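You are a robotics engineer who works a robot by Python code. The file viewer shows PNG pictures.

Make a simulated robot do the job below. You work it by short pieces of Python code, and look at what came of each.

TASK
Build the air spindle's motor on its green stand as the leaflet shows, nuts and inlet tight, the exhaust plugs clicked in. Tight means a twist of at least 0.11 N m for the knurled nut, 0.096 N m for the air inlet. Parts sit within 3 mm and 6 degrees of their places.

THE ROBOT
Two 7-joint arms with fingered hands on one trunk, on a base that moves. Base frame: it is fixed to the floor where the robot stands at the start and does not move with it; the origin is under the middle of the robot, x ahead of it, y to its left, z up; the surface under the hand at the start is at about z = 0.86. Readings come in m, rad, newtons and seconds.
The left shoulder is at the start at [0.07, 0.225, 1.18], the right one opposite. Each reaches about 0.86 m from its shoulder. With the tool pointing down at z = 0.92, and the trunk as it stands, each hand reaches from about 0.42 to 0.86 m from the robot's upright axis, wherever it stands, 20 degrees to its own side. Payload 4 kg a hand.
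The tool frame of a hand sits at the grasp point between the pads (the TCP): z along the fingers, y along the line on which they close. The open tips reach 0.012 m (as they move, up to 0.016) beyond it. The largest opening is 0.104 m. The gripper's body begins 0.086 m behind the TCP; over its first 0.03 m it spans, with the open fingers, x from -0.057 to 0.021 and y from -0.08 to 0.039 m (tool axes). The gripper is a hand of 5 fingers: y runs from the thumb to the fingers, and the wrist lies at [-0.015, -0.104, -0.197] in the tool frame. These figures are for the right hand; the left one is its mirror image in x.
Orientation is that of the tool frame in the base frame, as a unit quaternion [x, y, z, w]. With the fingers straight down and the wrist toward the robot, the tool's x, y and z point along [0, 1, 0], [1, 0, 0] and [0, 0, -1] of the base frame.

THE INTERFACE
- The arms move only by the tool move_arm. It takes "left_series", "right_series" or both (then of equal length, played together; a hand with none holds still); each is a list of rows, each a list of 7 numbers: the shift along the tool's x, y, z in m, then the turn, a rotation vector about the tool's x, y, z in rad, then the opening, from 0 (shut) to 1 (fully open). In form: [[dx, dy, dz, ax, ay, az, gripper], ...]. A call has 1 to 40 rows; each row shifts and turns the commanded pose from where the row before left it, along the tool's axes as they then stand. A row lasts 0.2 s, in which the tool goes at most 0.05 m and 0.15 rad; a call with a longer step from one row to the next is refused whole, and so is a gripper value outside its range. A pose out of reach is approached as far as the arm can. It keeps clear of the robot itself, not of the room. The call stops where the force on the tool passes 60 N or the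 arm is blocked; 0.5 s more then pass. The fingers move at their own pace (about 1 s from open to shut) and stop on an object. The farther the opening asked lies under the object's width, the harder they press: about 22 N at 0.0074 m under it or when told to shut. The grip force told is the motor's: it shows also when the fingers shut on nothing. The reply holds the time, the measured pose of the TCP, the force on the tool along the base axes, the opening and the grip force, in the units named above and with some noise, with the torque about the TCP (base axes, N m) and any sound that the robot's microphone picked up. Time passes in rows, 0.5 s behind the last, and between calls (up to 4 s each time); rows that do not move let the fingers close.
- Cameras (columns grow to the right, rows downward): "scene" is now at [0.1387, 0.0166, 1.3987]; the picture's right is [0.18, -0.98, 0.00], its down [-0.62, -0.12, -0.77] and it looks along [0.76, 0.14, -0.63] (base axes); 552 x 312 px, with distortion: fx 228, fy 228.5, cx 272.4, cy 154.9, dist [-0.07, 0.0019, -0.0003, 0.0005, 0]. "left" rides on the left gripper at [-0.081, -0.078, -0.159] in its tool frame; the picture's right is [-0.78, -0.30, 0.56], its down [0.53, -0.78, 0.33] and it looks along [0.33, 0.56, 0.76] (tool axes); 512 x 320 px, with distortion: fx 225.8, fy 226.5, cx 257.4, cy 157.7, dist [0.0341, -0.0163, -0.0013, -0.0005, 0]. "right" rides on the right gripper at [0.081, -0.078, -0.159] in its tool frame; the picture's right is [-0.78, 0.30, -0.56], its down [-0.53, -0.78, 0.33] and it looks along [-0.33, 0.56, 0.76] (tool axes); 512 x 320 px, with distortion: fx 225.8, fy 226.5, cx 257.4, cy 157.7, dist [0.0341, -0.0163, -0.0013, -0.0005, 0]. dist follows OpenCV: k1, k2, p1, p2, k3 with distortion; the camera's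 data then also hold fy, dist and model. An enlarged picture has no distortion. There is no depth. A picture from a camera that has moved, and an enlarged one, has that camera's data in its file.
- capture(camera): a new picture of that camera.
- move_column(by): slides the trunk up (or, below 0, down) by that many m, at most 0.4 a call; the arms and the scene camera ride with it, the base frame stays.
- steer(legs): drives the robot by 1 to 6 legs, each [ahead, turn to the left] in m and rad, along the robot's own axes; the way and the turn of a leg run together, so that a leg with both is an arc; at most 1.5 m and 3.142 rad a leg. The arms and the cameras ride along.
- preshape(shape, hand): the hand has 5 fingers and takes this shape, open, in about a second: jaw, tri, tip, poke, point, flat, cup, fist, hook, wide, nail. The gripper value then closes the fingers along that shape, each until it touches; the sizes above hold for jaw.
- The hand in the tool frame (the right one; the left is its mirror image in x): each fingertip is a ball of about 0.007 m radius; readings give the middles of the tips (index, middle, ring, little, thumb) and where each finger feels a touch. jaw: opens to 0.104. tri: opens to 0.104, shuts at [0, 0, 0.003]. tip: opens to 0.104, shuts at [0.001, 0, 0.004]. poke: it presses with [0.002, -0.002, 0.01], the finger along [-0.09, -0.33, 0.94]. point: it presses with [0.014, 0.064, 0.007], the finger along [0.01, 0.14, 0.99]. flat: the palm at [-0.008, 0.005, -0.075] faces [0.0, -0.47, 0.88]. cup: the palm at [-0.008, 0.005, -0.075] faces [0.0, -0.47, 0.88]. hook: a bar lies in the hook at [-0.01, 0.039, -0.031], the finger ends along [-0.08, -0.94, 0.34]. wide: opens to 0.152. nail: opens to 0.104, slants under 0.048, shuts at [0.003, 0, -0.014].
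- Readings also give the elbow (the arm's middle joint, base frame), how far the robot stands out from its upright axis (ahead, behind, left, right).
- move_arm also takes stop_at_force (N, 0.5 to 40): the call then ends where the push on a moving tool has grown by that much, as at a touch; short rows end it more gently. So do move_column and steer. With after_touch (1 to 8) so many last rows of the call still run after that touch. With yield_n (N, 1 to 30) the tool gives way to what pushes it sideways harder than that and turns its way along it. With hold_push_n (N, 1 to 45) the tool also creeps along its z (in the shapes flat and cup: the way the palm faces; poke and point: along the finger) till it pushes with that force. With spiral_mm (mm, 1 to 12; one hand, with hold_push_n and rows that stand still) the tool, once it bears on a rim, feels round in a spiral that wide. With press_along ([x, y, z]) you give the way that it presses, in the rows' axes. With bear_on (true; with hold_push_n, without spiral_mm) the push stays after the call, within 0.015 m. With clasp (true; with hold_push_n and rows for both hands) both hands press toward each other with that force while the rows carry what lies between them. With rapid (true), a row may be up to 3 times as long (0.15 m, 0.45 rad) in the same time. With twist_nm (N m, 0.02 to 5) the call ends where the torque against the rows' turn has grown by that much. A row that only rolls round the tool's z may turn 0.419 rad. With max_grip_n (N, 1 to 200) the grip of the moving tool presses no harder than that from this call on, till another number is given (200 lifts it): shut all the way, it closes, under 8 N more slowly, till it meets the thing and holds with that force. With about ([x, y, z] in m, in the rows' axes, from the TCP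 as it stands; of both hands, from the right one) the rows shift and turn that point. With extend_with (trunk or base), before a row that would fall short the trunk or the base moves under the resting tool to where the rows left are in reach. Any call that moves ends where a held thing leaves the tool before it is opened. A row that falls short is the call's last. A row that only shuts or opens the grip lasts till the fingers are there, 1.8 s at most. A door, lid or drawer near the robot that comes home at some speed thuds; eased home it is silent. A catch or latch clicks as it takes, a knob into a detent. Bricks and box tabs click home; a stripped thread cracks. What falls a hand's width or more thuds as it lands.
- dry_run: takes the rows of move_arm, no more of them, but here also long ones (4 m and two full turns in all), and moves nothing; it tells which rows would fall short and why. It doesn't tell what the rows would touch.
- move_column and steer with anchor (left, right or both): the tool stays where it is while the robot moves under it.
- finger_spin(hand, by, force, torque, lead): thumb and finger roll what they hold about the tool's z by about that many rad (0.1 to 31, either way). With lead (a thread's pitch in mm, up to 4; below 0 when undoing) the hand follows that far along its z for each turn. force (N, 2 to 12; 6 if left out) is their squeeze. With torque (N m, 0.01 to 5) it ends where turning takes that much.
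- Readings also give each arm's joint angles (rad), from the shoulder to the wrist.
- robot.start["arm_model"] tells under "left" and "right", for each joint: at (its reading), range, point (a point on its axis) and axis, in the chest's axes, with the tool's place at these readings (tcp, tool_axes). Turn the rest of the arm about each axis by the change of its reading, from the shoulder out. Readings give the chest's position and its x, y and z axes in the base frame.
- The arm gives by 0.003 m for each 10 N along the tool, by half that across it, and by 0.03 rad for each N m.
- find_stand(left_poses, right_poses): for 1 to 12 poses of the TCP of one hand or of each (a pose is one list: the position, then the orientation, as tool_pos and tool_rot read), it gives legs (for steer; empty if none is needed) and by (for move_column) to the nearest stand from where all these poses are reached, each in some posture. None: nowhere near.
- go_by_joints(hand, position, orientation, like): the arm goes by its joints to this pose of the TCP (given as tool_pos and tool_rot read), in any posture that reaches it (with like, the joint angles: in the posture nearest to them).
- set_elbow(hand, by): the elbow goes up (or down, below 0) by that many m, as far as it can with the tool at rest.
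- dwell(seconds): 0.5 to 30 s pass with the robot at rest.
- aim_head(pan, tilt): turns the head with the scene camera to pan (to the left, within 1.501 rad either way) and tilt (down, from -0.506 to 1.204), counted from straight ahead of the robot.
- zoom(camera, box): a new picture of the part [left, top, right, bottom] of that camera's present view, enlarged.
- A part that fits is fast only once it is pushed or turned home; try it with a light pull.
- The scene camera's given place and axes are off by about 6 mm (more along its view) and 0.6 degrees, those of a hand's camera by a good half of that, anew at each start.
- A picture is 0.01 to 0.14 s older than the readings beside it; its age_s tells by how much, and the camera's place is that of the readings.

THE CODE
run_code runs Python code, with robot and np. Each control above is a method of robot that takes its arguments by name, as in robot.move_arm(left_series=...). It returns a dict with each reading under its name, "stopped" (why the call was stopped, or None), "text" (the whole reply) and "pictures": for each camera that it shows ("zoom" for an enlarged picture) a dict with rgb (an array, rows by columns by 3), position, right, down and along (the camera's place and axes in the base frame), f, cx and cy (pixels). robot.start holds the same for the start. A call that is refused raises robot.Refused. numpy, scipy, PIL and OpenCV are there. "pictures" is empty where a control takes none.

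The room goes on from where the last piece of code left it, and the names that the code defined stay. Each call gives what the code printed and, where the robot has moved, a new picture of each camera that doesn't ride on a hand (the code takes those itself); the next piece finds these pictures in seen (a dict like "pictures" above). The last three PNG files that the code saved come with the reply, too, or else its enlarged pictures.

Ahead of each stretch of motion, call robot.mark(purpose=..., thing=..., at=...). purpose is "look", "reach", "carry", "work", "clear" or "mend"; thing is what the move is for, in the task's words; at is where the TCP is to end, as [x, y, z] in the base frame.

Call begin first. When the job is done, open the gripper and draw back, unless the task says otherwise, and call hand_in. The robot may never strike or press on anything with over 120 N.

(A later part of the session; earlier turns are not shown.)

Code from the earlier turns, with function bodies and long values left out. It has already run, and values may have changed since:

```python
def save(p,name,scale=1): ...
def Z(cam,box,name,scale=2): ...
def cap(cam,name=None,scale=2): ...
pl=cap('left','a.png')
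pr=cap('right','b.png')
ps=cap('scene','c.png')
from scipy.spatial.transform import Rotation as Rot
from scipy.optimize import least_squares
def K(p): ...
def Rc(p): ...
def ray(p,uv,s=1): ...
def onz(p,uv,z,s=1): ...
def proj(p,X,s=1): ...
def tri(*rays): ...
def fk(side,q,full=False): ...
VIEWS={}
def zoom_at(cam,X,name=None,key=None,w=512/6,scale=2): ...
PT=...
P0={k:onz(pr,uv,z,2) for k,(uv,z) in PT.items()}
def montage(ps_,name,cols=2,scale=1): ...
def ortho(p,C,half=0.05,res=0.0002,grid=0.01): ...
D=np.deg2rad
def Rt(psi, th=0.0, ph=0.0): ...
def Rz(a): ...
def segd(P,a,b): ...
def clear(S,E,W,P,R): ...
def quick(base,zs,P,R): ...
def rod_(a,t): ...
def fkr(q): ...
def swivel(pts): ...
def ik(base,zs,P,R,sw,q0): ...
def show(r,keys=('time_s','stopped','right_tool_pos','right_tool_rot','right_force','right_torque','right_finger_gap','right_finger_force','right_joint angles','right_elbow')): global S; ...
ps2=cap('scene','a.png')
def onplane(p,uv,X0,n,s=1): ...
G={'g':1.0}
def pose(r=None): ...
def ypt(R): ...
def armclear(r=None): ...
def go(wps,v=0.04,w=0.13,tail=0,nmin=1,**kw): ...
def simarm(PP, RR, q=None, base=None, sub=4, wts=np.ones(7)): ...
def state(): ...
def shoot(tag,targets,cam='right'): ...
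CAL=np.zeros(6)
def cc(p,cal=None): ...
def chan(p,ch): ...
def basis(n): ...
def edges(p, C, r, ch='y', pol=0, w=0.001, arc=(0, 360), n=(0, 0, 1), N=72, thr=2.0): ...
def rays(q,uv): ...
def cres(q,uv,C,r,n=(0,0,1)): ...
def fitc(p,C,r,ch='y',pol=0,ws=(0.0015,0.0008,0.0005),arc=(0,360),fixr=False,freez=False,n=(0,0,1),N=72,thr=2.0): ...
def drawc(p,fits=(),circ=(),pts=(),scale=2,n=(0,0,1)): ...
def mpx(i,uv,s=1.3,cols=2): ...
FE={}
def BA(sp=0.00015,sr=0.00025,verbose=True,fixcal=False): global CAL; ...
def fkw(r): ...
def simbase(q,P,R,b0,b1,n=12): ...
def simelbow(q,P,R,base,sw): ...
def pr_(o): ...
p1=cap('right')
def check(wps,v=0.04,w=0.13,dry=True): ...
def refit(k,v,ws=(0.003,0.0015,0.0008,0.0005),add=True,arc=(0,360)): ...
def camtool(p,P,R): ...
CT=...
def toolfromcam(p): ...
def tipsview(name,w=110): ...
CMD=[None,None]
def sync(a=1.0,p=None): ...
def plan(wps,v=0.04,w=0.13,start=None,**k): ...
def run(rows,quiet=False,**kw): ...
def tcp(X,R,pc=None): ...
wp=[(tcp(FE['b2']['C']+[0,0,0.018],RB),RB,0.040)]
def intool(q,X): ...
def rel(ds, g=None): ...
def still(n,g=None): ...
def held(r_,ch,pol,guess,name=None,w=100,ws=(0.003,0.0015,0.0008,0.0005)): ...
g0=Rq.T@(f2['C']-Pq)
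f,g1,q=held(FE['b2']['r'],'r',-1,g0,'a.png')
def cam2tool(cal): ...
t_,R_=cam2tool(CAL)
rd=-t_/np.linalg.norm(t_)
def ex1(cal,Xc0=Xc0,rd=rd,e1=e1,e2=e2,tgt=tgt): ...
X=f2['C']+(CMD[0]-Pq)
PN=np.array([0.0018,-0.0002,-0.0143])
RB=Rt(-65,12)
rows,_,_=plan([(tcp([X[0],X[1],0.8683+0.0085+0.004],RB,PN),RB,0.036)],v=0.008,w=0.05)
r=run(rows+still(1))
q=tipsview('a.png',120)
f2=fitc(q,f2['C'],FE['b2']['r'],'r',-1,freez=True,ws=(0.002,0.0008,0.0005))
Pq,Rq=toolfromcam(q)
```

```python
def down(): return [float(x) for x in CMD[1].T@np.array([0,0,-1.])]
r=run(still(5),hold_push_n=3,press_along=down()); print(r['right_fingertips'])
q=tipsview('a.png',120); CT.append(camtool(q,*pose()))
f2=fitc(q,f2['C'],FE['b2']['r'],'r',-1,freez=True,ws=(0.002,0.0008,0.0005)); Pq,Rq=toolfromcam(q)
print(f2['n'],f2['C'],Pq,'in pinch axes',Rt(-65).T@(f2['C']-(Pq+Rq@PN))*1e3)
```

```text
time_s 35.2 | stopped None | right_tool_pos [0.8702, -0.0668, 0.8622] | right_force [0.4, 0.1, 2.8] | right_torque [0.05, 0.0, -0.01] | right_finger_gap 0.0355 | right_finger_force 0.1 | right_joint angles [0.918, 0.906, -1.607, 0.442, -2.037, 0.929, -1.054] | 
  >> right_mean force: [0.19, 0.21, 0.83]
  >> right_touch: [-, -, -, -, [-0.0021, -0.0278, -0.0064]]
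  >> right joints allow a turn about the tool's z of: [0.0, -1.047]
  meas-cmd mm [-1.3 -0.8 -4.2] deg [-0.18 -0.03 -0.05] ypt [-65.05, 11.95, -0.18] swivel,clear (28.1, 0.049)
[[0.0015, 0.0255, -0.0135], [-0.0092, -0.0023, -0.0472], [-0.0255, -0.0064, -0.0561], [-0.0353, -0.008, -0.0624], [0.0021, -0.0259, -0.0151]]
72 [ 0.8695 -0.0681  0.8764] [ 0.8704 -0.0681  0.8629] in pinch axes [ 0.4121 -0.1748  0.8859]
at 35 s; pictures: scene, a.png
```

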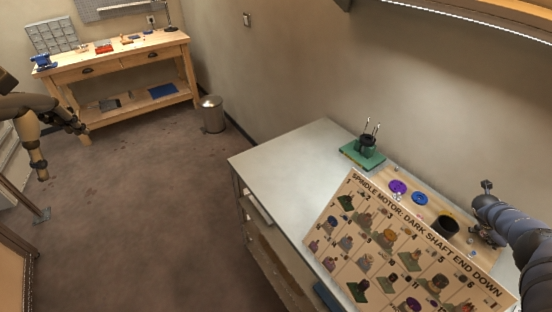

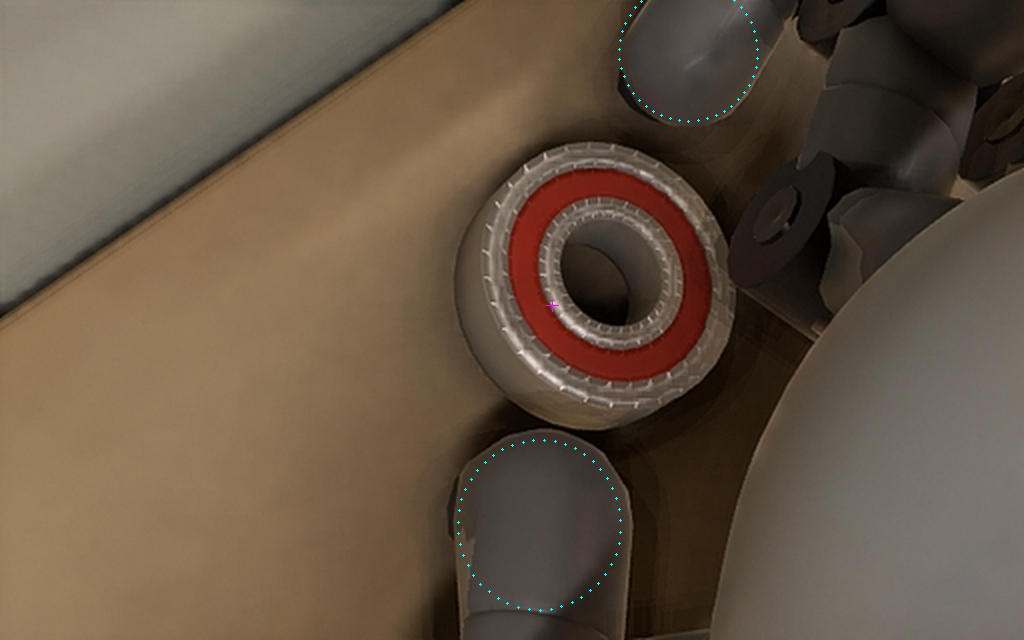

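```python
r=run(still(3,0.0),hold_push_n=3,press_along=down(),max_grip_n=5); print(r['right_fingertips'])
f,g0,q=held(FE['b2']['r'],'r',-1,Rq.T@(f2['C']-Pq),'a.png'); print(g0,f['n'],f['rms'],f['C'])
robot.mark(purpose='carry',thing='bearing',at=[0.90,0.465,0.96])
r=run(rel([[-0.001,0,0.004],[-0.002,0,0.008],[-0.002,0,0.006]],0.0)+still(2,0.0)); print(r['right_fingertips'])
f,g1,q=held(FE['b2']['r'],'r',-1,g0,'b.png'); print(g1,f['n'],f['rms'],f['C'])
```

```text
time_s 36.3 | stopped None | right_tool_pos [0.8708, -0.0663, 0.8636] | right_force [-1.5, 1.1, 3.2] | right_torque [0.04, 0.02, -0.01] | right_finger_gap 0.0214 | right_finger_force 5.0 | right_joint angles [0.918, 0.906, -1.609, 0.442, -2.037, 0.93, -1.054] | 
  >> right_mean force: [-0.72, 1.23, 3.33]
  >> right_touch: [[0.0021, 0.011, -0.0127], -, -, -, [-0.0001, -0.0204, -0.0098]]
  >> right joints allow a turn about the tool's z of: [0.0, -1.047]
  meas-cmd mm [-0.7 -0.3  1.4] deg [-0.3  -0.06  0.05] ypt [-64.95, 11.93, -0.3] swivel,clear (28.3, 0.049)
[[0.0028, 0.0163, -0.013], [-0.0089, -0.0035, -0.048], [-0.0255, -0.0064, -0.0561], [-0.0353, -0.008, -0.0624], [0.0022, -0.0212, -0.0152]]
[ 0.0021 -0.0018 -0.0133] 70 0.2349345430968155 [ 0.8687 -0.0648  0.8769]
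time_s 37.5 | stopped None | right_tool_pos [0.8649, -0.0674, 0.8783] | right_force [-0.2, 0.2, -0.4] | right_torque [0.0, -0.02, 0.03] | right_finger_gap 0.0207 | right_finger_force 3.1 | right_joint angles [0.955, 1.007, -1.632, 0.635, -2.089, 0.991, -0.963] | 
  >> right_mean force: [-0.19, 0.04, -0.21]
  >> right_touch: [[0.0029, 0.0105, -0.0126], -, -, -, [0.0023, -0.0143, -0.0141]]
  >> right joints allow a turn about the tool's z of: [0.175, -1.047]
  meas-cmd mm [-1.6 -1.4 -3.3] deg [-0.4  -0.08 -0.07] ypt [-65.07, 11.9, -0.4] swivel,clear (28.1, 0.07)
[[0.0028, 0.0163, -0.013], [-0.0094, -0.0028, -0.0524], [-0.0253, -0.0055, -0.0613], [-0.0361, -0.0064, -0.0668], [0.0023, -0.0198, -0.0153]]
[ 0.0023 -0.0015 -0.0132] 66 0.2721076484961018 [ 0.8646 -0.0649  0.8924]
at 38 s; pictures: scene, a.png, b.png
```

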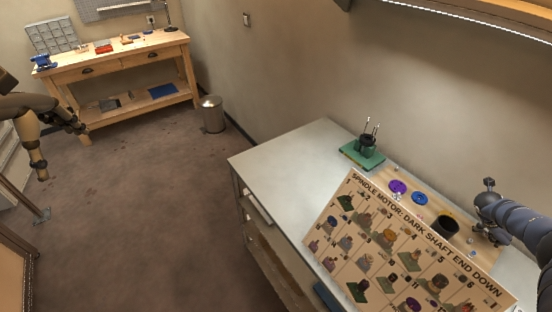

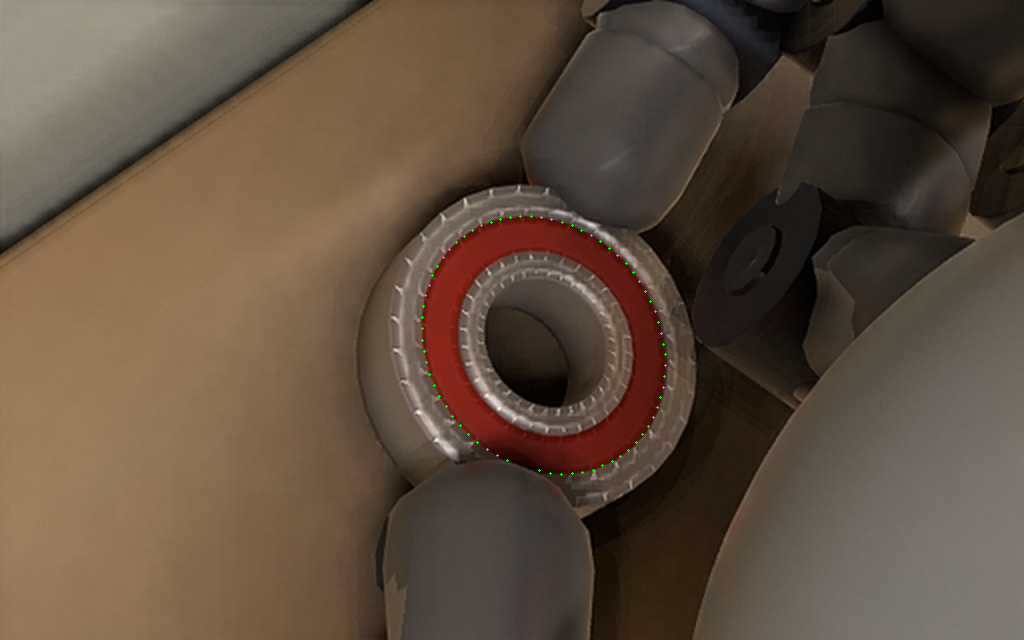

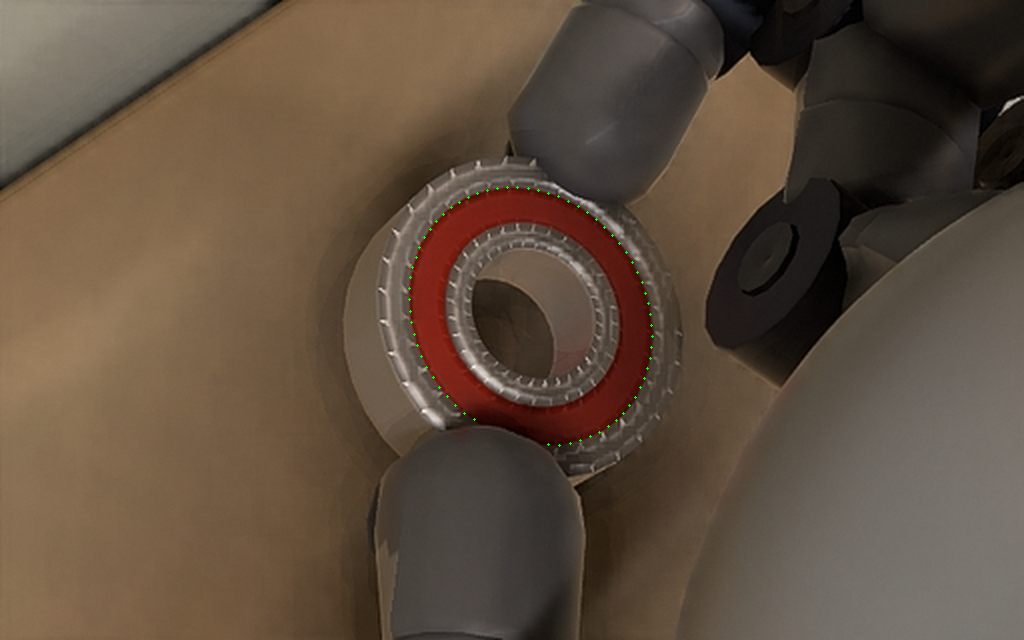

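```python
print('white thing',onz(cc(p1),(549,609),0.865,2),onz(cc(p1),(497,638),0.865,2))
ps3=cap('scene')
# calibrate the scene camera roughly against tray points known from the hand camera
def sc_pts(p,keys):
    out=[]
    for k in keys:
        z=zoom_at('scene',FE[k]['C'],w=92); f=fitc(z,FE[k]['C'],FE[k]['r'],FE[k]['ch'],FE[k]['pol'],ws=(0.008,0.004,0.002,0.001),fixr=True)
        out.append((k,z,f)); print(k,(f['C']-FE[k]['C'])*1e3,f['n'])
    return out
rawS=dict(ps3); rawS['corr']=True
zs1=zoom_at('scene',[0.90,0.465,0.99],'a.png',w=92)
zs2=zoom_at('scene',[0.80,0.17,0.88],'b.png',w=92)
print('TR',tri(ray(cc(pr),(514,457),2),ray(ps,(741,322),2),ray(ps2,(614,373),2)))
print('TL',tri(ray(pl,(548,237),2),ray(ps,(353,262),2),ray(ps2,(286,368),2),ray(ps3,(353,168))))
print('TL scene only',tri(ray(ps,(353,262),2),ray(ps2,(286,368),2),ray(ps3,(353,168))))
```

```text
white thing [ 0.5354 -0.1042  0.865 ] [ 0.5406 -0.0505  0.865 ]
TR (array([ 0.4973, -0.1089,  1.1137]), [0.0008665693412745039, 0.0009550654626287945, 0.001060168221885901])
TL (array([0.5311, 0.3161, 1.11  ]), [0.006488540833082002, 0.00173948697656436, 0.002939544785891285, 0.006459046997068695])
TL scene only (array([0.5133, 0.3035, 1.1248]), [0.0007221682301106706, 0.0011008089445507562, 0.0007839959129850268])
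at 38 s; pictures: a.png, b.png
```

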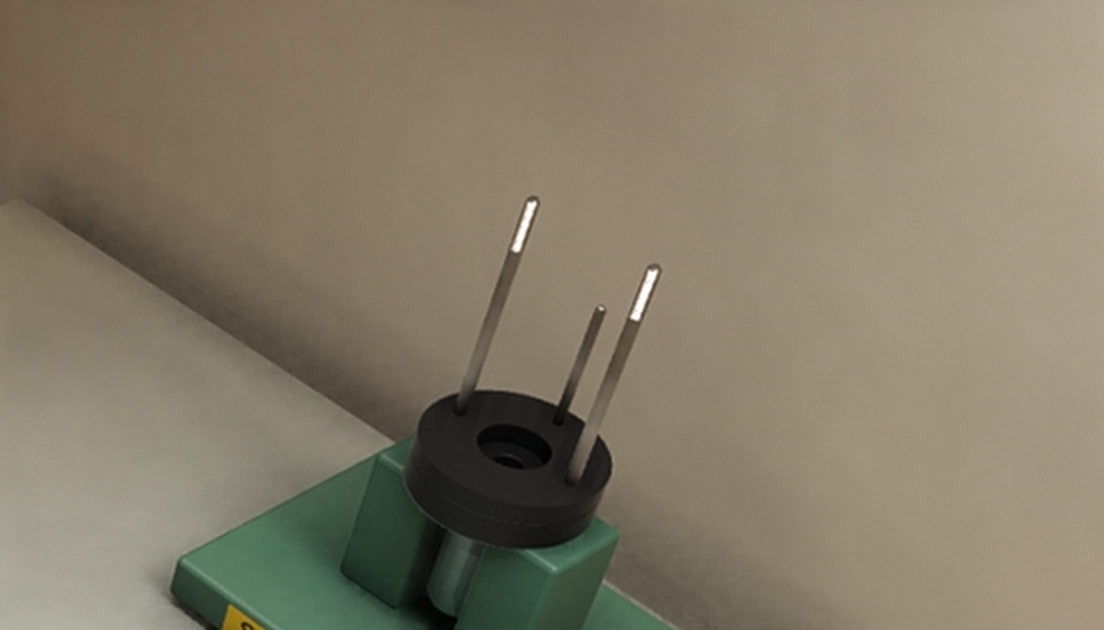

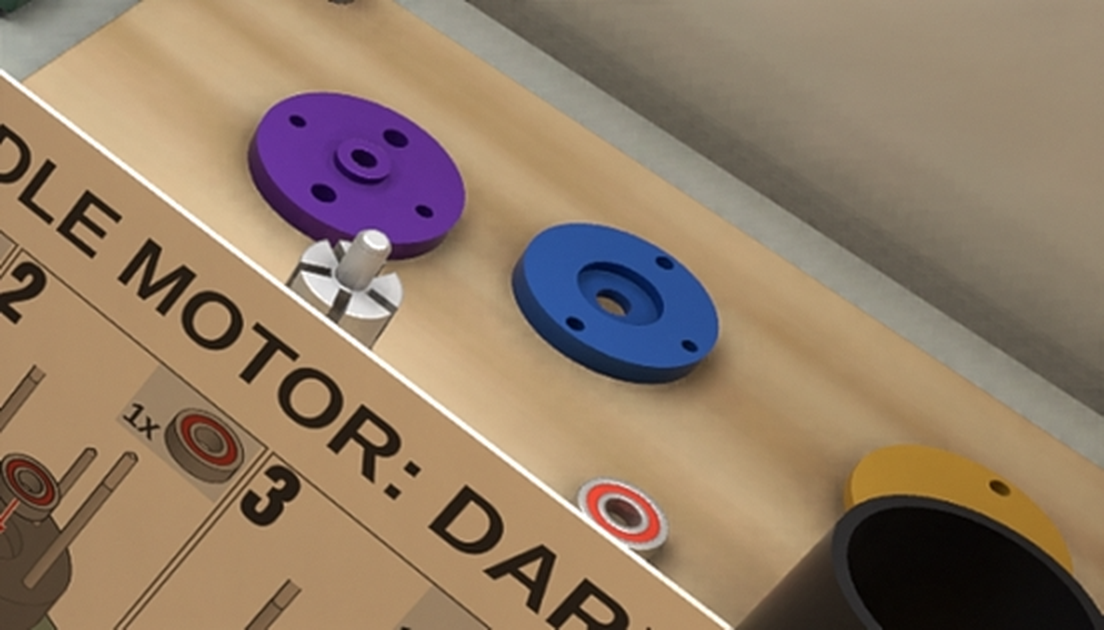

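```python
LEAF=np.array([[0.528,0.318,1.117],[0.498,-0.110,1.117],[0.348,-0.10,0.865],[0.378,0.328,0.865]])
LP=np.array([LEAF[0]*(1-a)*(1-b)+LEAF[1]*a*(1-b)+LEAF[2]*a*b+LEAF[3]*(1-a)*b for a in np.linspace(0,1,45) for b in np.linspace(0,1,16)])
print('blue_a by scene',onz(zs2,(665,263),0.8792,2),FE['blue_a']['C'])
for z in (0.95,0.96): print(onz(zs1,(513,446),z,2),np.linalg.norm(onz(zs1,(460,412),z,2)-onz(zs1,(573,481),z,2)))
for k in ['rotor','v1','v5','white','purple','n1','p1','p2','sleeve']:
    uv,z=PT[k]; P0[k]=onz(cc(pr),uv,z+0.026,2); print(k,P0[k])
def simseq(q,base,start,wps,verbose=True):
    rows,PP,RR=plan(wps,start=start); oo=simarm(PP,RR,q,base,sub=2)
    if verbose: print('   min clr %.3f max err %.4f'%(min(x[2] for x in oo),max(x[3] for x in oo)),end=''); pr_(oo[-1])
    return oo[-1][0],(PP[-1],RR[-1])
STc=np.array([0.90,0.465,0.955])
for base in [(0.07,0.44,52,1.35),(0.07,0.46,44,1.35)]:
    print(base)
    st=(STc+[-0.013,0,-0.006],Rt(-94,12)); q,e,sw,c=ik(base[:3],base[3],*st,25,np.array(S['right_joint angles'])); print(q.round(2),e,sw,c)
    up=(STc+[-0.03,-0.02,0.13],Rt(-30),None)
    for n,P,R in [('gold',[.829,.054,.885],Rt(-55)),('cyl',[.615,-.068,.905],Rt(-125)),('v5',[.62,.055,.905],Rt(-184)),('n2',[.80,-.04,.885],Rt(-45)),('p2',[.675,-.085,.89],Rt(-100)),('white',[.655,.30,.88],Rt(-100))]:
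        print(n,end=''); q1,s1=simseq(q,base,st,[up,(np.array(P)+[0,0.02,0.12],R,None),(P,R,None)])
```

```text
blue_a by scene [0.8539 0.1503 0.8792] [0.8643 0.158  0.8792]
[0.8808 0.4498 0.95  ] 0.05070326506796457
[0.8678 0.4442 0.96  ] 0.04987788227343483
rotor [0.7235 0.2197 0.926 ]
v1 [0.6221 0.1997 0.906 ]
v5 [0.6116 0.0553 0.906 ]
white [0.6559 0.3013 0.879 ]
purple [0.8225 0.2469 0.879 ]
n1 [0.9067 0.3003 0.883 ]
p1 [ 0.6737 -0.024   0.893 ]
p2 [ 0.6697 -0.0791  0.893 ]
sleeve [0.7416 0.049  0.946 ]
(0.07, 0.44, 52, 1.35)
[ 1.26  0.76 -1.86  0.56 -1.84  1.48 -0.6 ] 3.0729807506146484e-15 24.9999999999995 0.1277994343653265
gold   min clr 0.111 max err 0.0535   q [ 1.29  1.5  -2.57  0.99 -1.79  0.45 -1.21] sw 71 clr 0.116 err 0.0084 elbow [0.57 0.18 1.32]
cyl   min clr 0.010 max err 0.0000   q [ 2.02  2.26 -2.35  1.17 -2.21  1.48 -0.84] sw 12 clr 0.010 err 0.0000 elbow [0.39 0.06 1.25]
v5   min clr 0.052 max err 0.0092   q [ 2.11  2.02 -2.57  1.01 -1.45  1.65  0.05] sw 20 clr 0.052 err 0.0092 elbow [0.46 0.09 1.27]
n2   min clr 0.026 max err 0.0174   q [ 2.28  2.09 -2.57  0.82 -2.2   0.6  -2.09] sw 11 clr 0.026 err 0.0174 elbow [0.45 0.09 1.24]
p2   min clr 0.012 max err 0.0000   q [ 2.08  2.18 -2.47  1.03 -2.3   1.18 -1.17] sw 16 clr 0.012 err 0.0000 elbow [0.42 0.07 1.25]
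white   min clr 0.066 max err 0.0000   q [ 1.33  1.36 -2.22  1.66 -1.81  1.34 -0.05] sw 39 clr 0.066 err 0.0000 elbow [0.59 0.22 1.32]
(0.07, 0.46, 44, 1.35)
[ 1.22  0.42 -1.77  0.13 -1.92  1.44 -0.82] 0.00226077295992318 25.00022394178875 0.12975512806820258
gold   min clr 0.102 max err 0.0000   q [ 1.24  1.38 -2.4   0.93 -1.82  0.53 -1.31] sw 63 clr 0.102 err 0.0000 elbow [0.55 0.16 1.31]
cyl   min clr 0.029 max err 0.0045   q [ 1.99  1.99 -2.57  1.15 -2.    1.37 -0.76] sw 26 clr 0.029 err 0.0045 elbow [0.41 0.05 1.28]
v5   min clr 0.078 max err 0.0081   q [ 1.41  1.52 -2.57  0.96 -0.74  1.34 -0.12] sw 64 clr 0.098 err 0.0081 elbow [0.52 0.13 1.33]
n2   min clr 0.083 max err 0.0559   q [ 1.02  1.42 -2.5   0.78 -1.16  0.15 -1.96] sw 84 clr 0.083 err 0.0001 elbow [0.53 0.14 1.3 ]
p2   min clr 0.055 max err 0.0743   q [ 2.07  1.91 -2.57  1.03 -2.07  1.08 -1.07] sw 23 clr 0.061 err 0.0743 elbow [0.44 0.06 1.29]
white   min clr 0.056 max err 0.0000   q [ 1.23  1.24 -2.05  1.61 -1.85  1.42 -0.1 ] sw 32 clr 0.056 err 0.0000 elbow [0.57 0.21 1.3 ]
at 38 s; pictures: none, as the robot has not moved
```

```python
sync(1,q)
wp=[(CMD[0]+[-0.02,0,0.07],Rt(-70,12),None),([0.745,-0.03,1.09],Rt(-99,12),None)]
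check(wp,v=0.035,w=0.11)
r=go(wp,v=0.035,w=0.11)
f,g1,q=held(FE['b2']['r'],'r',-1,g0,'b.png'); print(g1,f['n'],f['rms'])
p=cap('right','a.png')
```

```text
Traceback (most recent call last):
  File "code39", line 2, in <module>
    sync(1,q)
    ~~~~^^^^^
  File "code27", line 6, in sync
    P2,R2=toolfromcam(p); P=(P+P2)/2; R=Rot.from_matrix(np.array([R,R2])).mean().as_matrix()
          ~~~~~~~~~~~^^^
  File "code26", line 9, in toolfromcam
    m=np.mean(CT,0); R=Rc(p)@Rot.from_rotvec(m[3:]).as_matrix().T; return np.array(p['position'])-R@m[:3],R
                       ~~^^^
  File "code6", line 8, in Rc
    M=np.array([p['right'],p['down'],p['along']],float).T
                ~^^^^^^^^^
IndexError: only integers, slices (`:`), ellipsis (`...`), numpy.newaxis (`None`) and integer or boolean arrays are valid indices
at 38 s; pictures: none, as the robot has not moved
```

```python
def resync():
    p=robot.capture(camera='right')['pictures']['right']; CT.append(camtool(p,*pose())); sync(1,p)
resync()
wp=[(CMD[0]+[-0.02,0,0.07],Rt(-70,12),None),([0.745,-0.03,1.09],Rt(-99,12),None)]
check(wp,v=0.035,w=0.11)
r=go(wp,v=0.035,w=0.11)
f,g1,q=held(FE['b2']['r'],'r',-1,g0,'b.png'); print(g1,f['n'],f['rms'])
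p=cap('right','a.png')
```

```text
rows 9 min clr 0.079 max err 0.0000 max elbow z 1.33
   q [ 1.34  1.32 -1.49  1.42 -2.01  1.96 -0.34] sw 5 clr 0.161 err 0.0000 elbow [ 0.54 -0.17  1.33]
   dry: every row is in reach
time_s 39.8 | stopped None | right_tool_pos [0.7464, -0.0307, 1.0898] | right_force [0.7, -0.3, -0.6] | right_torque [-0.01, 0.0, 0.0] | right_finger_gap 0.0195 | right_finger_force 3.1 | right_joint angles [1.311, 1.318, -1.461, 1.415, -2.019, 1.958, -0.349] | 
  >> right_touch: [[0.0017, 0.0111, -0.0124], -, -, -, [0.0021, -0.0139, -0.0141]]
  >> right joints allow a turn about the tool's z of: [3.491, -2.443]
  meas-cmd mm [ 1.4 -0.7 -0.2] deg [0.25 0.24 0.26] ypt [-98.74, 11.73, 0.21] swivel,clear (4.0, 0.16)
[ 0.0026 -0.0009 -0.0127] 65 0.23565806273116963
at 40 s; pictures: scene, b.png, a.png
```

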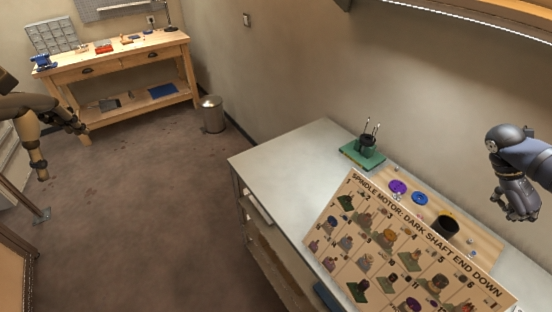

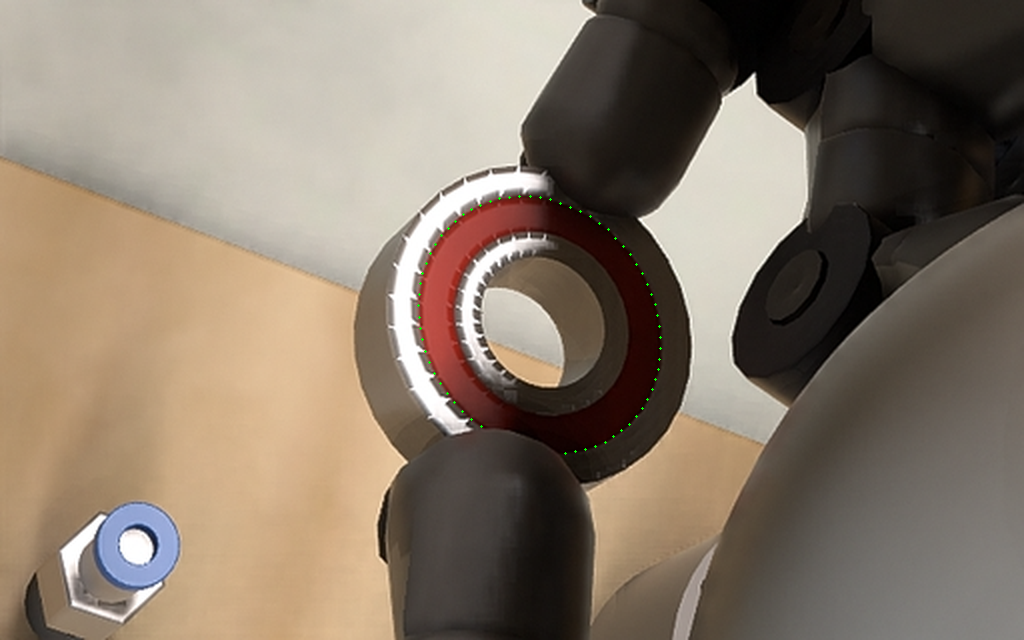

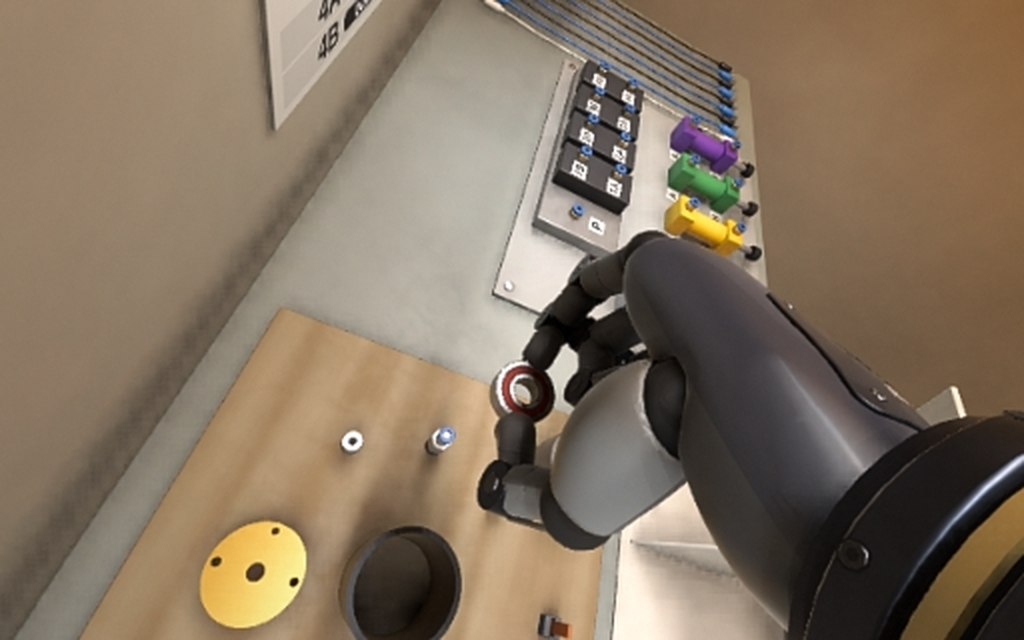

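```python
def fit5(q,obs,C,n):
    # obs: list of (uv, offset along n, r); returns centre and normal
    qq=cc(q); e1,e2,n0=basis(n)
    def un(x): 
        nn=n0+e1*x[3]*20+e2*x[4]*20; return np.array(C)+x[:3],nn/np.linalg.norm(nn)
    def f(x):
        c,nn=un(x); return np.concatenate([cres(qq,uv,c+nn*h,r_,nn) for uv,h,r_ in obs])
    s=least_squares(f,np.zeros(5),x_scale=1e-3,loss='cauchy',f_scale=0.4); return (*un(s.x),np.sqrt(np.mean(s.fun**2)))
def bearing_pose(q,C,n=(0,0,1)):
    for w in (0.0015,0.0007,0.0004):
        o=[(edges(q,C,FE['b2']['r'],'r',-1,w,n=n),0,FE['b2']['r']),(edges(q,C,0.00742,'r',1,w,n=n),0,0.00742)]
        C,n,e=fit5(q,o,C,n)
    return C,n,e
C,n,e=bearing_pose(q,f['C']); Pq,Rq=toolfromcam(q); print(Rq.T@(C-Pq),Rq.T@n,n,e)
C,n,e=bearing_pose(VIEWS['4_b2'],FE['b2']['C']); print(C,n,e)
FE['gold_b']={'C':np.array([0.8035,0.055,0.882]),'r':0.0029,'ch':'y','pol':1}
FE['gold_c']={'C':np.array([0.8297,0.0527,0.882]),'r':0.0055,'ch':'y','pol':1}
qs=shoot('5',{'gold':FE['gold_c']['C'],'inlet':FE['inlet']['C'],'n2':FE['n2']['C']})
for k,v in [('gold_a','5_gold'),('gold_p','5_gold'),('gold_b','5_gold'),('gold_c','5_gold'),('inlet','5_inlet'),('gold_b','1_gold'),('gold_c','1_gold'),('gold_b','2_gold_p'),('gold_c','2_gold_p')]: refit(k,v)
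BA(0.0007,0.0015)
```

```text
[ 0.0027 -0.0011 -0.013 ] [ 0.1994 -0.0048 -0.9799] [-0.0031 -0.0007  1.    ] 0.29883188122946786
[ 0.8745 -0.0641  0.8773] [ 0.0051 -0.0017  1.    ] 0.23636471152602856
gold_a 5_gold ok (array([0.2877, 1.7557, 0.    ]), np.float64(2.92), 72, 0.12)
gold_p 5_gold ok (array([0.2496, 1.7674, 0.    ]), np.float64(2.5), 72, 0.1)
gold_b 5_gold BAD (array([-0.6728, -0.381 ,  0.    ]), np.float64(2.87), 18, 0.42)
gold_c 5_gold ok (array([1.5944, 1.33  , 0.    ]), np.float64(5.47), 72, 0.16)
inlet 5_inlet ok (array([0.2835, 1.6919, 0.    ]), np.float64(6.56), 58, 0.19)
gold_b 1_gold ok (array([2.0507, 0.0524, 0.    ]), np.float64(2.91), 72, 0.07)
gold_c 1_gold ok (array([0.715 , 0.5428, 0.    ]), np.float64(5.47), 72, 0.1)
gold_b 2_gold_p BAD (array([ 0.4132, -1.0378,  0.    ]), np.float64(5.31), 21, 0.37)
gold_c 2_gold_p ok (array([ 1.6386, -0.7035,  0.    ]), np.float64(5.48), 72, 0.1)
CAL mm [-0.8633 -0.0671 -2.6085] deg [ 0.0523 -0.564   0.3445] sd [0.4308 0.5798 0.9943] [0.096  0.0786 0.139 ] cost 71.7
b1        [0.758  0.1203 0.8769] r 10.39 sd 0.76 0.67 1.10 [0.15, 0.1, 0.09]
b2        [ 0.8744 -0.0635  0.8769] r 10.36 sd 0.60 0.67 1.10 [0.16, 0.1, 0.12, 0.14, 0.18]
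gold_a    [0.8561 0.0507 0.8819] r 2.92 sd 0.68 0.68 1.10 [0.2, 0.09, 0.09, 0.15, 0.13]
gold_p    [0.8294 0.0277 0.8819] r 2.51 sd 0.62 0.64 1.10 [0.13, 0.07, 0.06, 0.13, 0.13]
blue_a    [0.8646 0.1582 0.8791] r 2.90 sd 0.89 0.77 1.13 [0.1, 0.1]
blue_p    [0.8365 0.1369 0.8791] r 2.50 sd 0.82 0.72 1.13 [0.12, 0.07]
cyl_a     [ 0.6367 -0.0765  0.9089] r 2.89 sd 0.49 0.63 1.05 [0.08, 0.07, 0.08]
cyl_p     [ 0.604  -0.0897  0.9089] r 2.50 sd 0.51 0.68 1.05 [0.1, 0.06, 0.07]
cyl_bore  [ 0.6147 -0.0646  0.9089] r 17.85 sd 0.51 0.66 1.05 [0.08, 0.11, 0.09]
n2        [ 0.8012 -0.041   0.885 ] r 2.98 sd 0.54 0.60 1.09 [0.35, 0.27]
inlet     [ 0.7357 -0.0573  0.9124] r 6.54 sd 0.49 0.57 1.05 [0.18, 0.25, 0.18, 0.24]
gold_b    [0.8063 0.0543 0.8819] r 2.92 sd 0.65 0.63 1.10 [0.08]
gold_c    [0.8312 0.0525 0.8819] r 5.47 sd 0.66 0.65 1.10 [0.19, 0.15, 0.11]
  view 0 [-0.1  -0.33 -0.3  -0.84 -0.35 -0.72]
  view 1 [ 0.87 -0.13  0.34  1.7  -0.96 -0.47]
  view 2 [-0.48  0.12 -0.07 -0.11 -0.13 -1.08]
  view 3 [-0.49 -0.11 -0.27 -1.36  0.62  2.11]
  view 4 [-0.32  0.53 -0.12 -0.1  -0.13  0.07]
  view 5 [ 0.28 -0.6   0.59  1.24  0.4   0.35]
at 40 s; pictures: 192_zoom.png, 195_zoom.png, 198_zoom.png
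```

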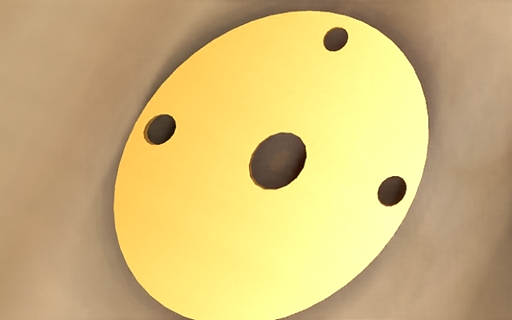

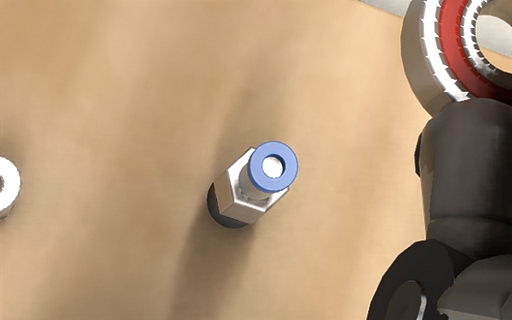

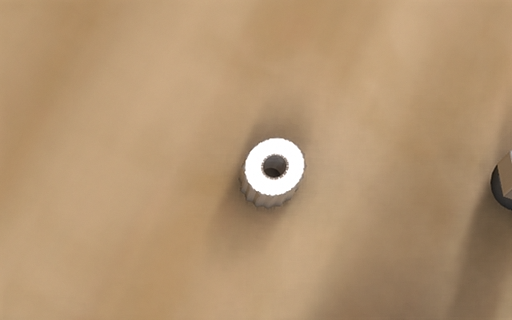

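```python
def basemove(legs,**kw):
    b0=np.array(S['robot x, y, heading'])
    r=show(robot.steer(legs=[[float(a),float(b)] for a,b in legs],**kw)); resync()
    print('  base',r['robot x, y, heading'],round(np.rad2deg(r['robot x, y, heading'][2]),1),'chest',r['chest position'],armclear(),ypt(CMD[1])); return r
h=S['robot x, y, heading'][2]
r=basemove([[0,D(81.2)-h],[0.425,0],[0,D(60-81.2)]])
r=show(robot.aim_head(pan=-1.05,tilt=0.72))
f,g1,q=held(FE['b2']['r'],'r',-1,g0); C,n,e=bearing_pose(q,f['C']); Pq,Rq=toolfromcam(q); print(Rq.T@(C-Pq),n,e)
p=cap('right','a.png')
```

```text
time_s 47.3 | stopped stopped in leg 2: the robot was blocked (the scanner: something stands in the base's way); the commanded pose is now the measured one | right_tool_pos [0.7189, 0.5296, 1.0892] | right_tool_rot [0.983, 0.151, 0.1, -0.017] | right_force [0.8, 0.8, 0.2] | right_torque [-0.04, -0.01, -0.02] | right_finger_gap 0.0206 | right_finger_force 3.6 | right_joint angles [1.311, 1.318, -1.459, 1.415, -2.019, 1.958, -0.349] | right_elbow [0.5976, 0.3079, 1.3278] | 
  >> right_touch: [[0.0018, 0.0117, -0.0129], -, -, -, [0.0015, -0.0143, -0.0144]]
  >> stops so far: 1
  >> stopped in leg 2: the robot was blocked (the scanner: something stands in the base's way); the commanded pose is now the measured one
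  base [0.035, 0.2269, 1.408] 80.7 chest [0.0365, 0.2293, 1.351] (3.9, 0.155) (np.float64(-72.59), np.float64(11.6), np.float64(0.2))
time_s 48.9 | stopped None | right_tool_pos [0.7189, 0.5297, 1.0892] | right_tool_rot [0.983, 0.151, 0.1, -0.017] | right_force [-0.4, 0.0, -1.0] | right_torque [0.0, 0.0, -0.01] | right_finger_gap 0.0206 | right_finger_force 2.8 | right_joint angles [1.311, 1.318, -1.459, 1.415, -2.019, 1.958, -0.349] | right_elbow [0.5976, 0.3079, 1.3278] | 
  >> right_touch: [[0.002, 0.0105, -0.0125], -, -, -, [0.0015, -0.0146, -0.0136]]
  >> stops so far: 1
[ 0.0026 -0.0015 -0.0133] [ 0.0007 -0.0003  1.    ] 0.19332488945341705
at 49 s; pictures: scene, a.png
```

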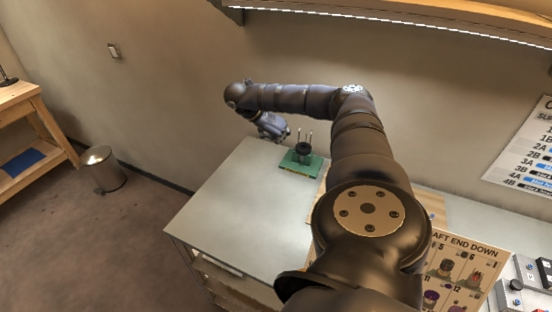

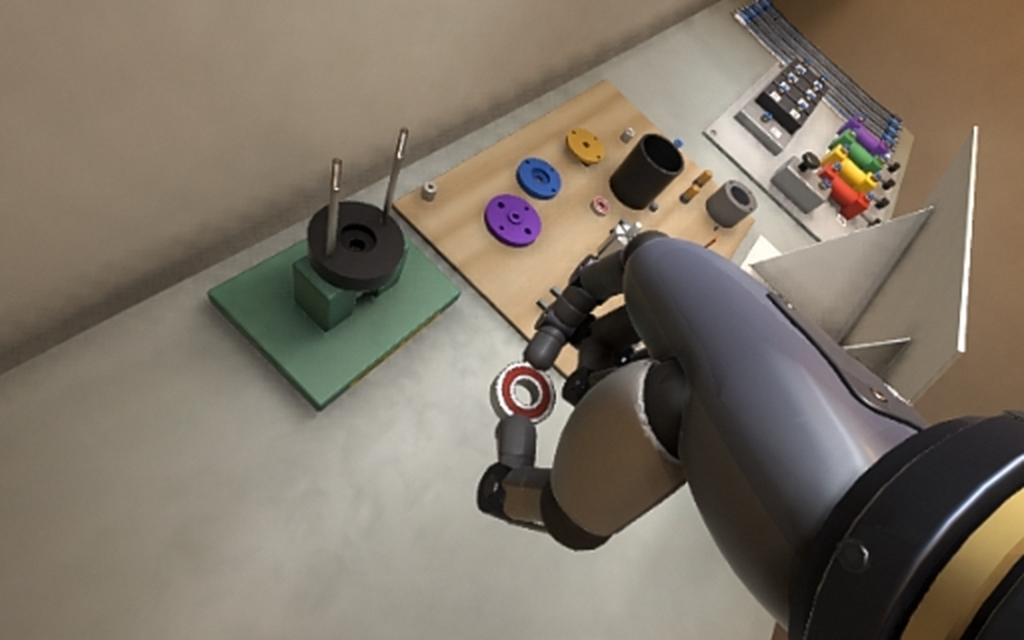

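```python
p6=p; ps6=cap('scene')
z1=Z('scene',[130,200,330,312],'a.png')
pl6=cap('left','b.png')
qs=shoot('6',{'standtop':[0.895,0.46,1.03],'stand':[0.895,0.46,0.97],'purple':P0['purple'],'blue':FE['blue_a']['C'],'gold':FE['gold_c']['C'],'cyl':FE['cyl_bore']['C'],'n1':P0['n1'],'b1':FE['b1']['C']})
montage(qs[:4],'c.png',2,1.3)
print('leaflet TR',tri(ray(cc(pr),(514,457),2),ray(cc(p6),(976,127),2)))
print('leaflet TL',onz(cc(p6),(962,351),1.117,2))
```

```text
leaflet TR (array([ 0.4925, -0.1008,  1.1256]), [0.00046015514487909967, 0.00046015514487924767])
leaflet TL [0.507 0.299 1.117]
at 49 s; pictures: a.png, b.png, c.png
```

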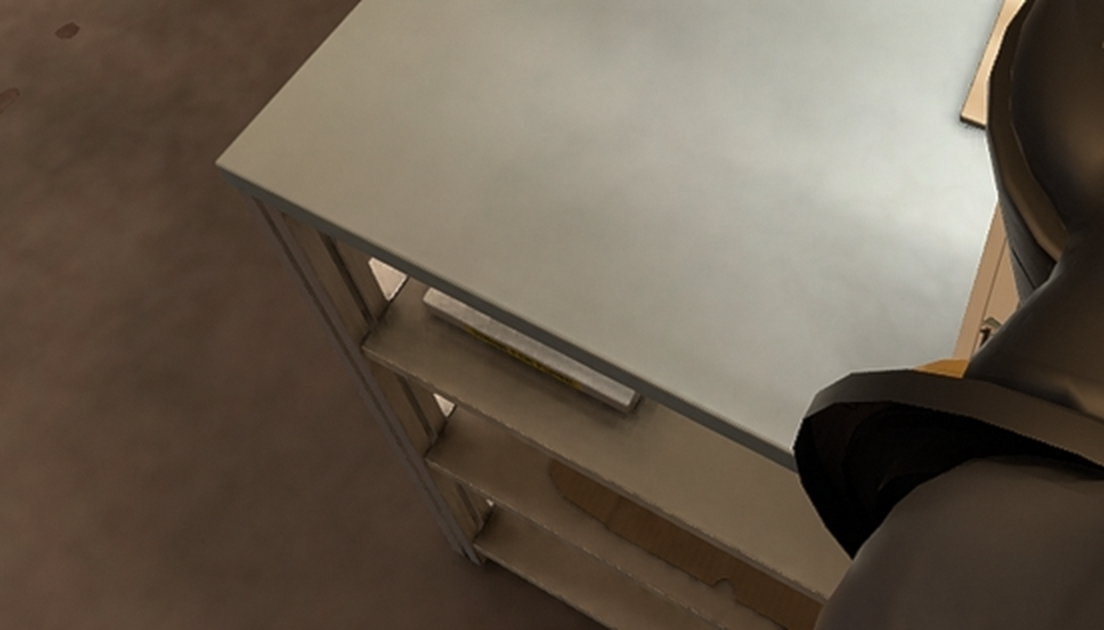

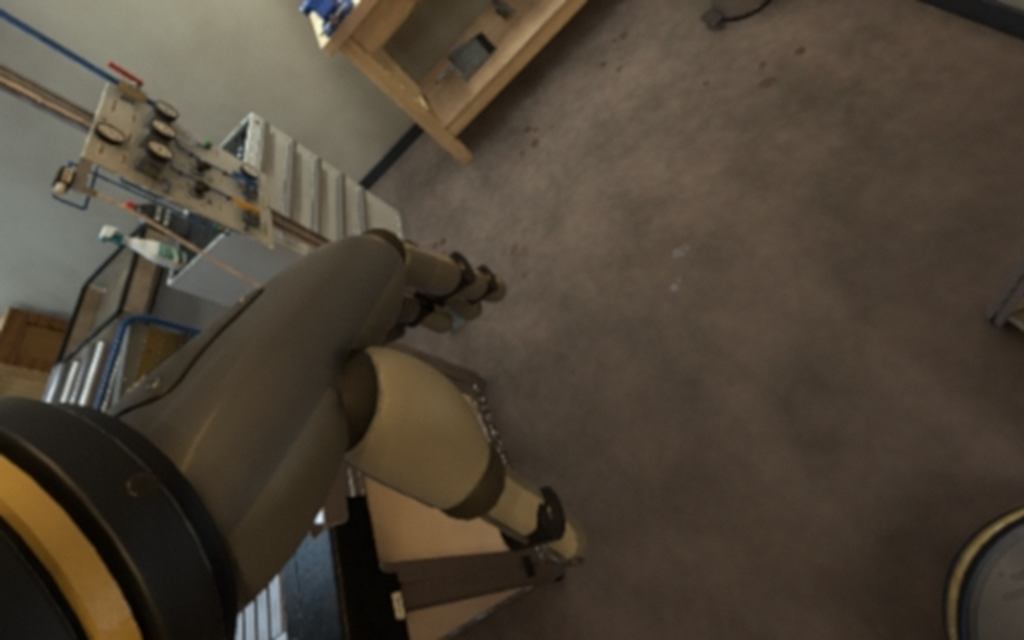

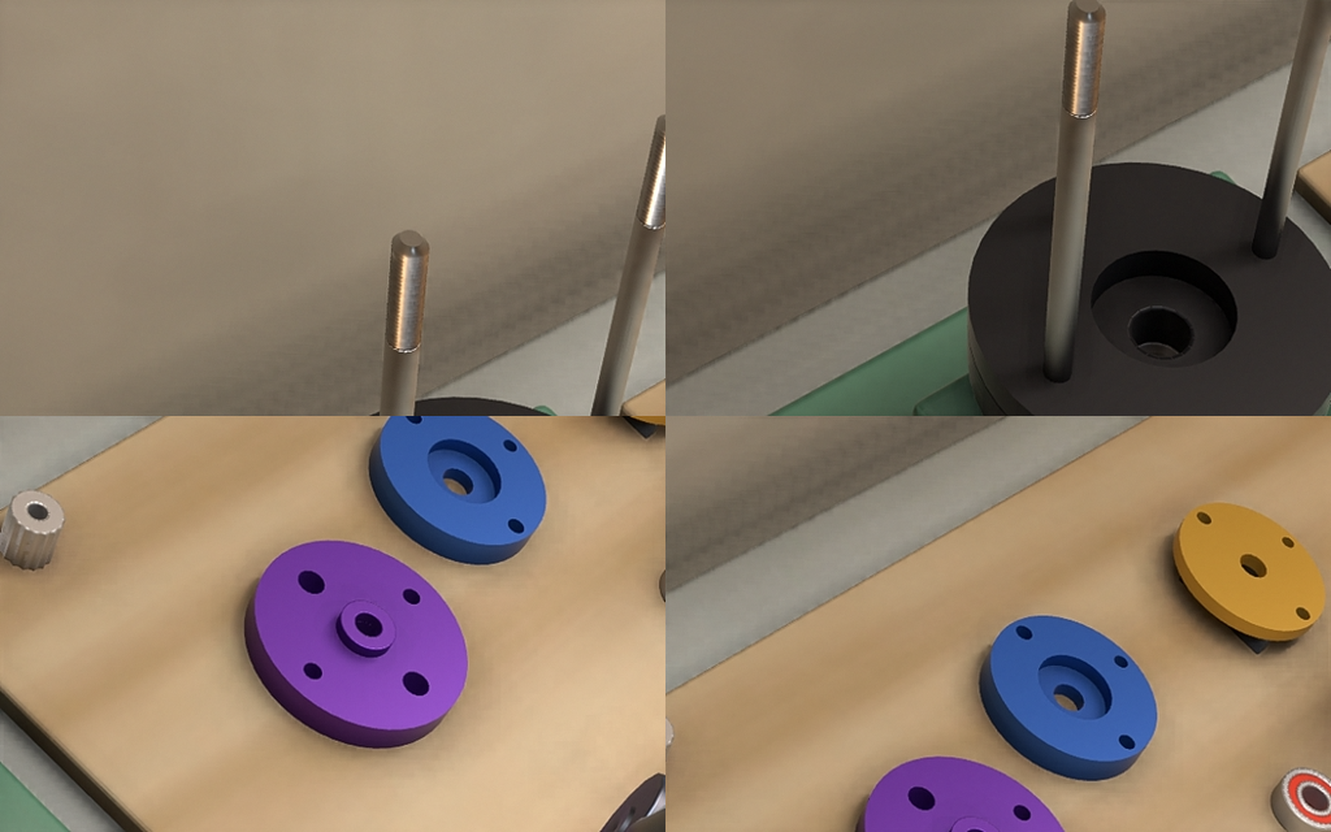

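```python
LEAF=np.array([[0.521,0.308,1.126],[0.493,-0.104,1.126],[0.350,-0.095,0.865],[0.379,0.318,0.865]])
LP=np.array([LEAF[0]*(1-a)*(1-b)+LEAF[1]*a*(1-b)+LEAF[2]*a*b+LEAF[3]*(1-a)*b for a in np.linspace(0,1,45) for b in np.linspace(0,1,16)])
for k,v in [('gold_a','6_gold'),('gold_p','6_gold'),('gold_c','6_gold'),('blue_a','6_blue'),('blue_p','6_blue'),('b1','6_b1'),('cyl_bore','6_cyl')]: refit(k,v)
BA(0.0007,0.0015,verbose=False); print(CAL)
v=cc(VIEWS['6_stand'])
for z in (0.95,0.955,0.96,0.965):
    a=onz(v,mpx(1,(1058,376)),z); b=onz(v,mpx(1,(1266,254)),z); print(z,a,b,np.linalg.norm(a-b),onz(v,mpx(1,(1164,308)),z))
qa=zoom_at('right',[0.885,0.457,0.955],'a.png',key='6_housing'); qb=zoom_at('right',[0.885,0.452,1.04],'b.png',key='6_rods')
zs3=zoom_at('scene',[0.885,0.455,0.99],'c.png',w=92)
```

```text
gold_a 6_gold BAD (array([-1.4122, -0.1442,  0.    ]), np.float64(3.15), 22, 0.27)
gold_p 6_gold BAD None
gold_c 6_gold ok (array([-3.3958, -2.142 ,  0.    ]), np.float64(5.43), 72, 0.08)
blue_a 6_blue ok (array([-3.1627, -1.264 ,  0.    ]), np.float64(2.86), 72, 0.06)
blue_p 6_blue ok (array([-3.2453, -1.3318,  0.    ]), np.float64(2.47), 72, 0.06)
b1 6_b1 ok (array([-3.3957, -1.2761,  0.    ]), np.float64(10.33), 72, 0.09)
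cyl_bore 6_cyl ok (array([-4.5635, -3.6993,  0.    ]), np.float64(17.96), 72, 0.08)
[-0.0007  0.     -0.0025  0.0007 -0.0116  0.0032]
0.95 [0.8752 0.4709 0.95  ] [0.8717 0.4185 0.95  ] 0.0525332666826163 [0.8745 0.4444 0.95  ]
0.955 [0.873  0.4733 0.955 ] [0.8696 0.4217 0.955 ] 0.05169270667117062 [0.8723 0.4471 0.955 ]
0.96 [0.8709 0.4757 0.96  ] [0.8675 0.4249 0.96  ] 0.050852146659724894 [0.8702 0.4499 0.96  ]
0.965 [0.8687 0.478  0.965 ] [0.8653 0.4281 0.965 ] 0.05001158664827912 [0.868  0.4527 0.965 ]
at 49 s; pictures: a.png, b.png, c.png
```

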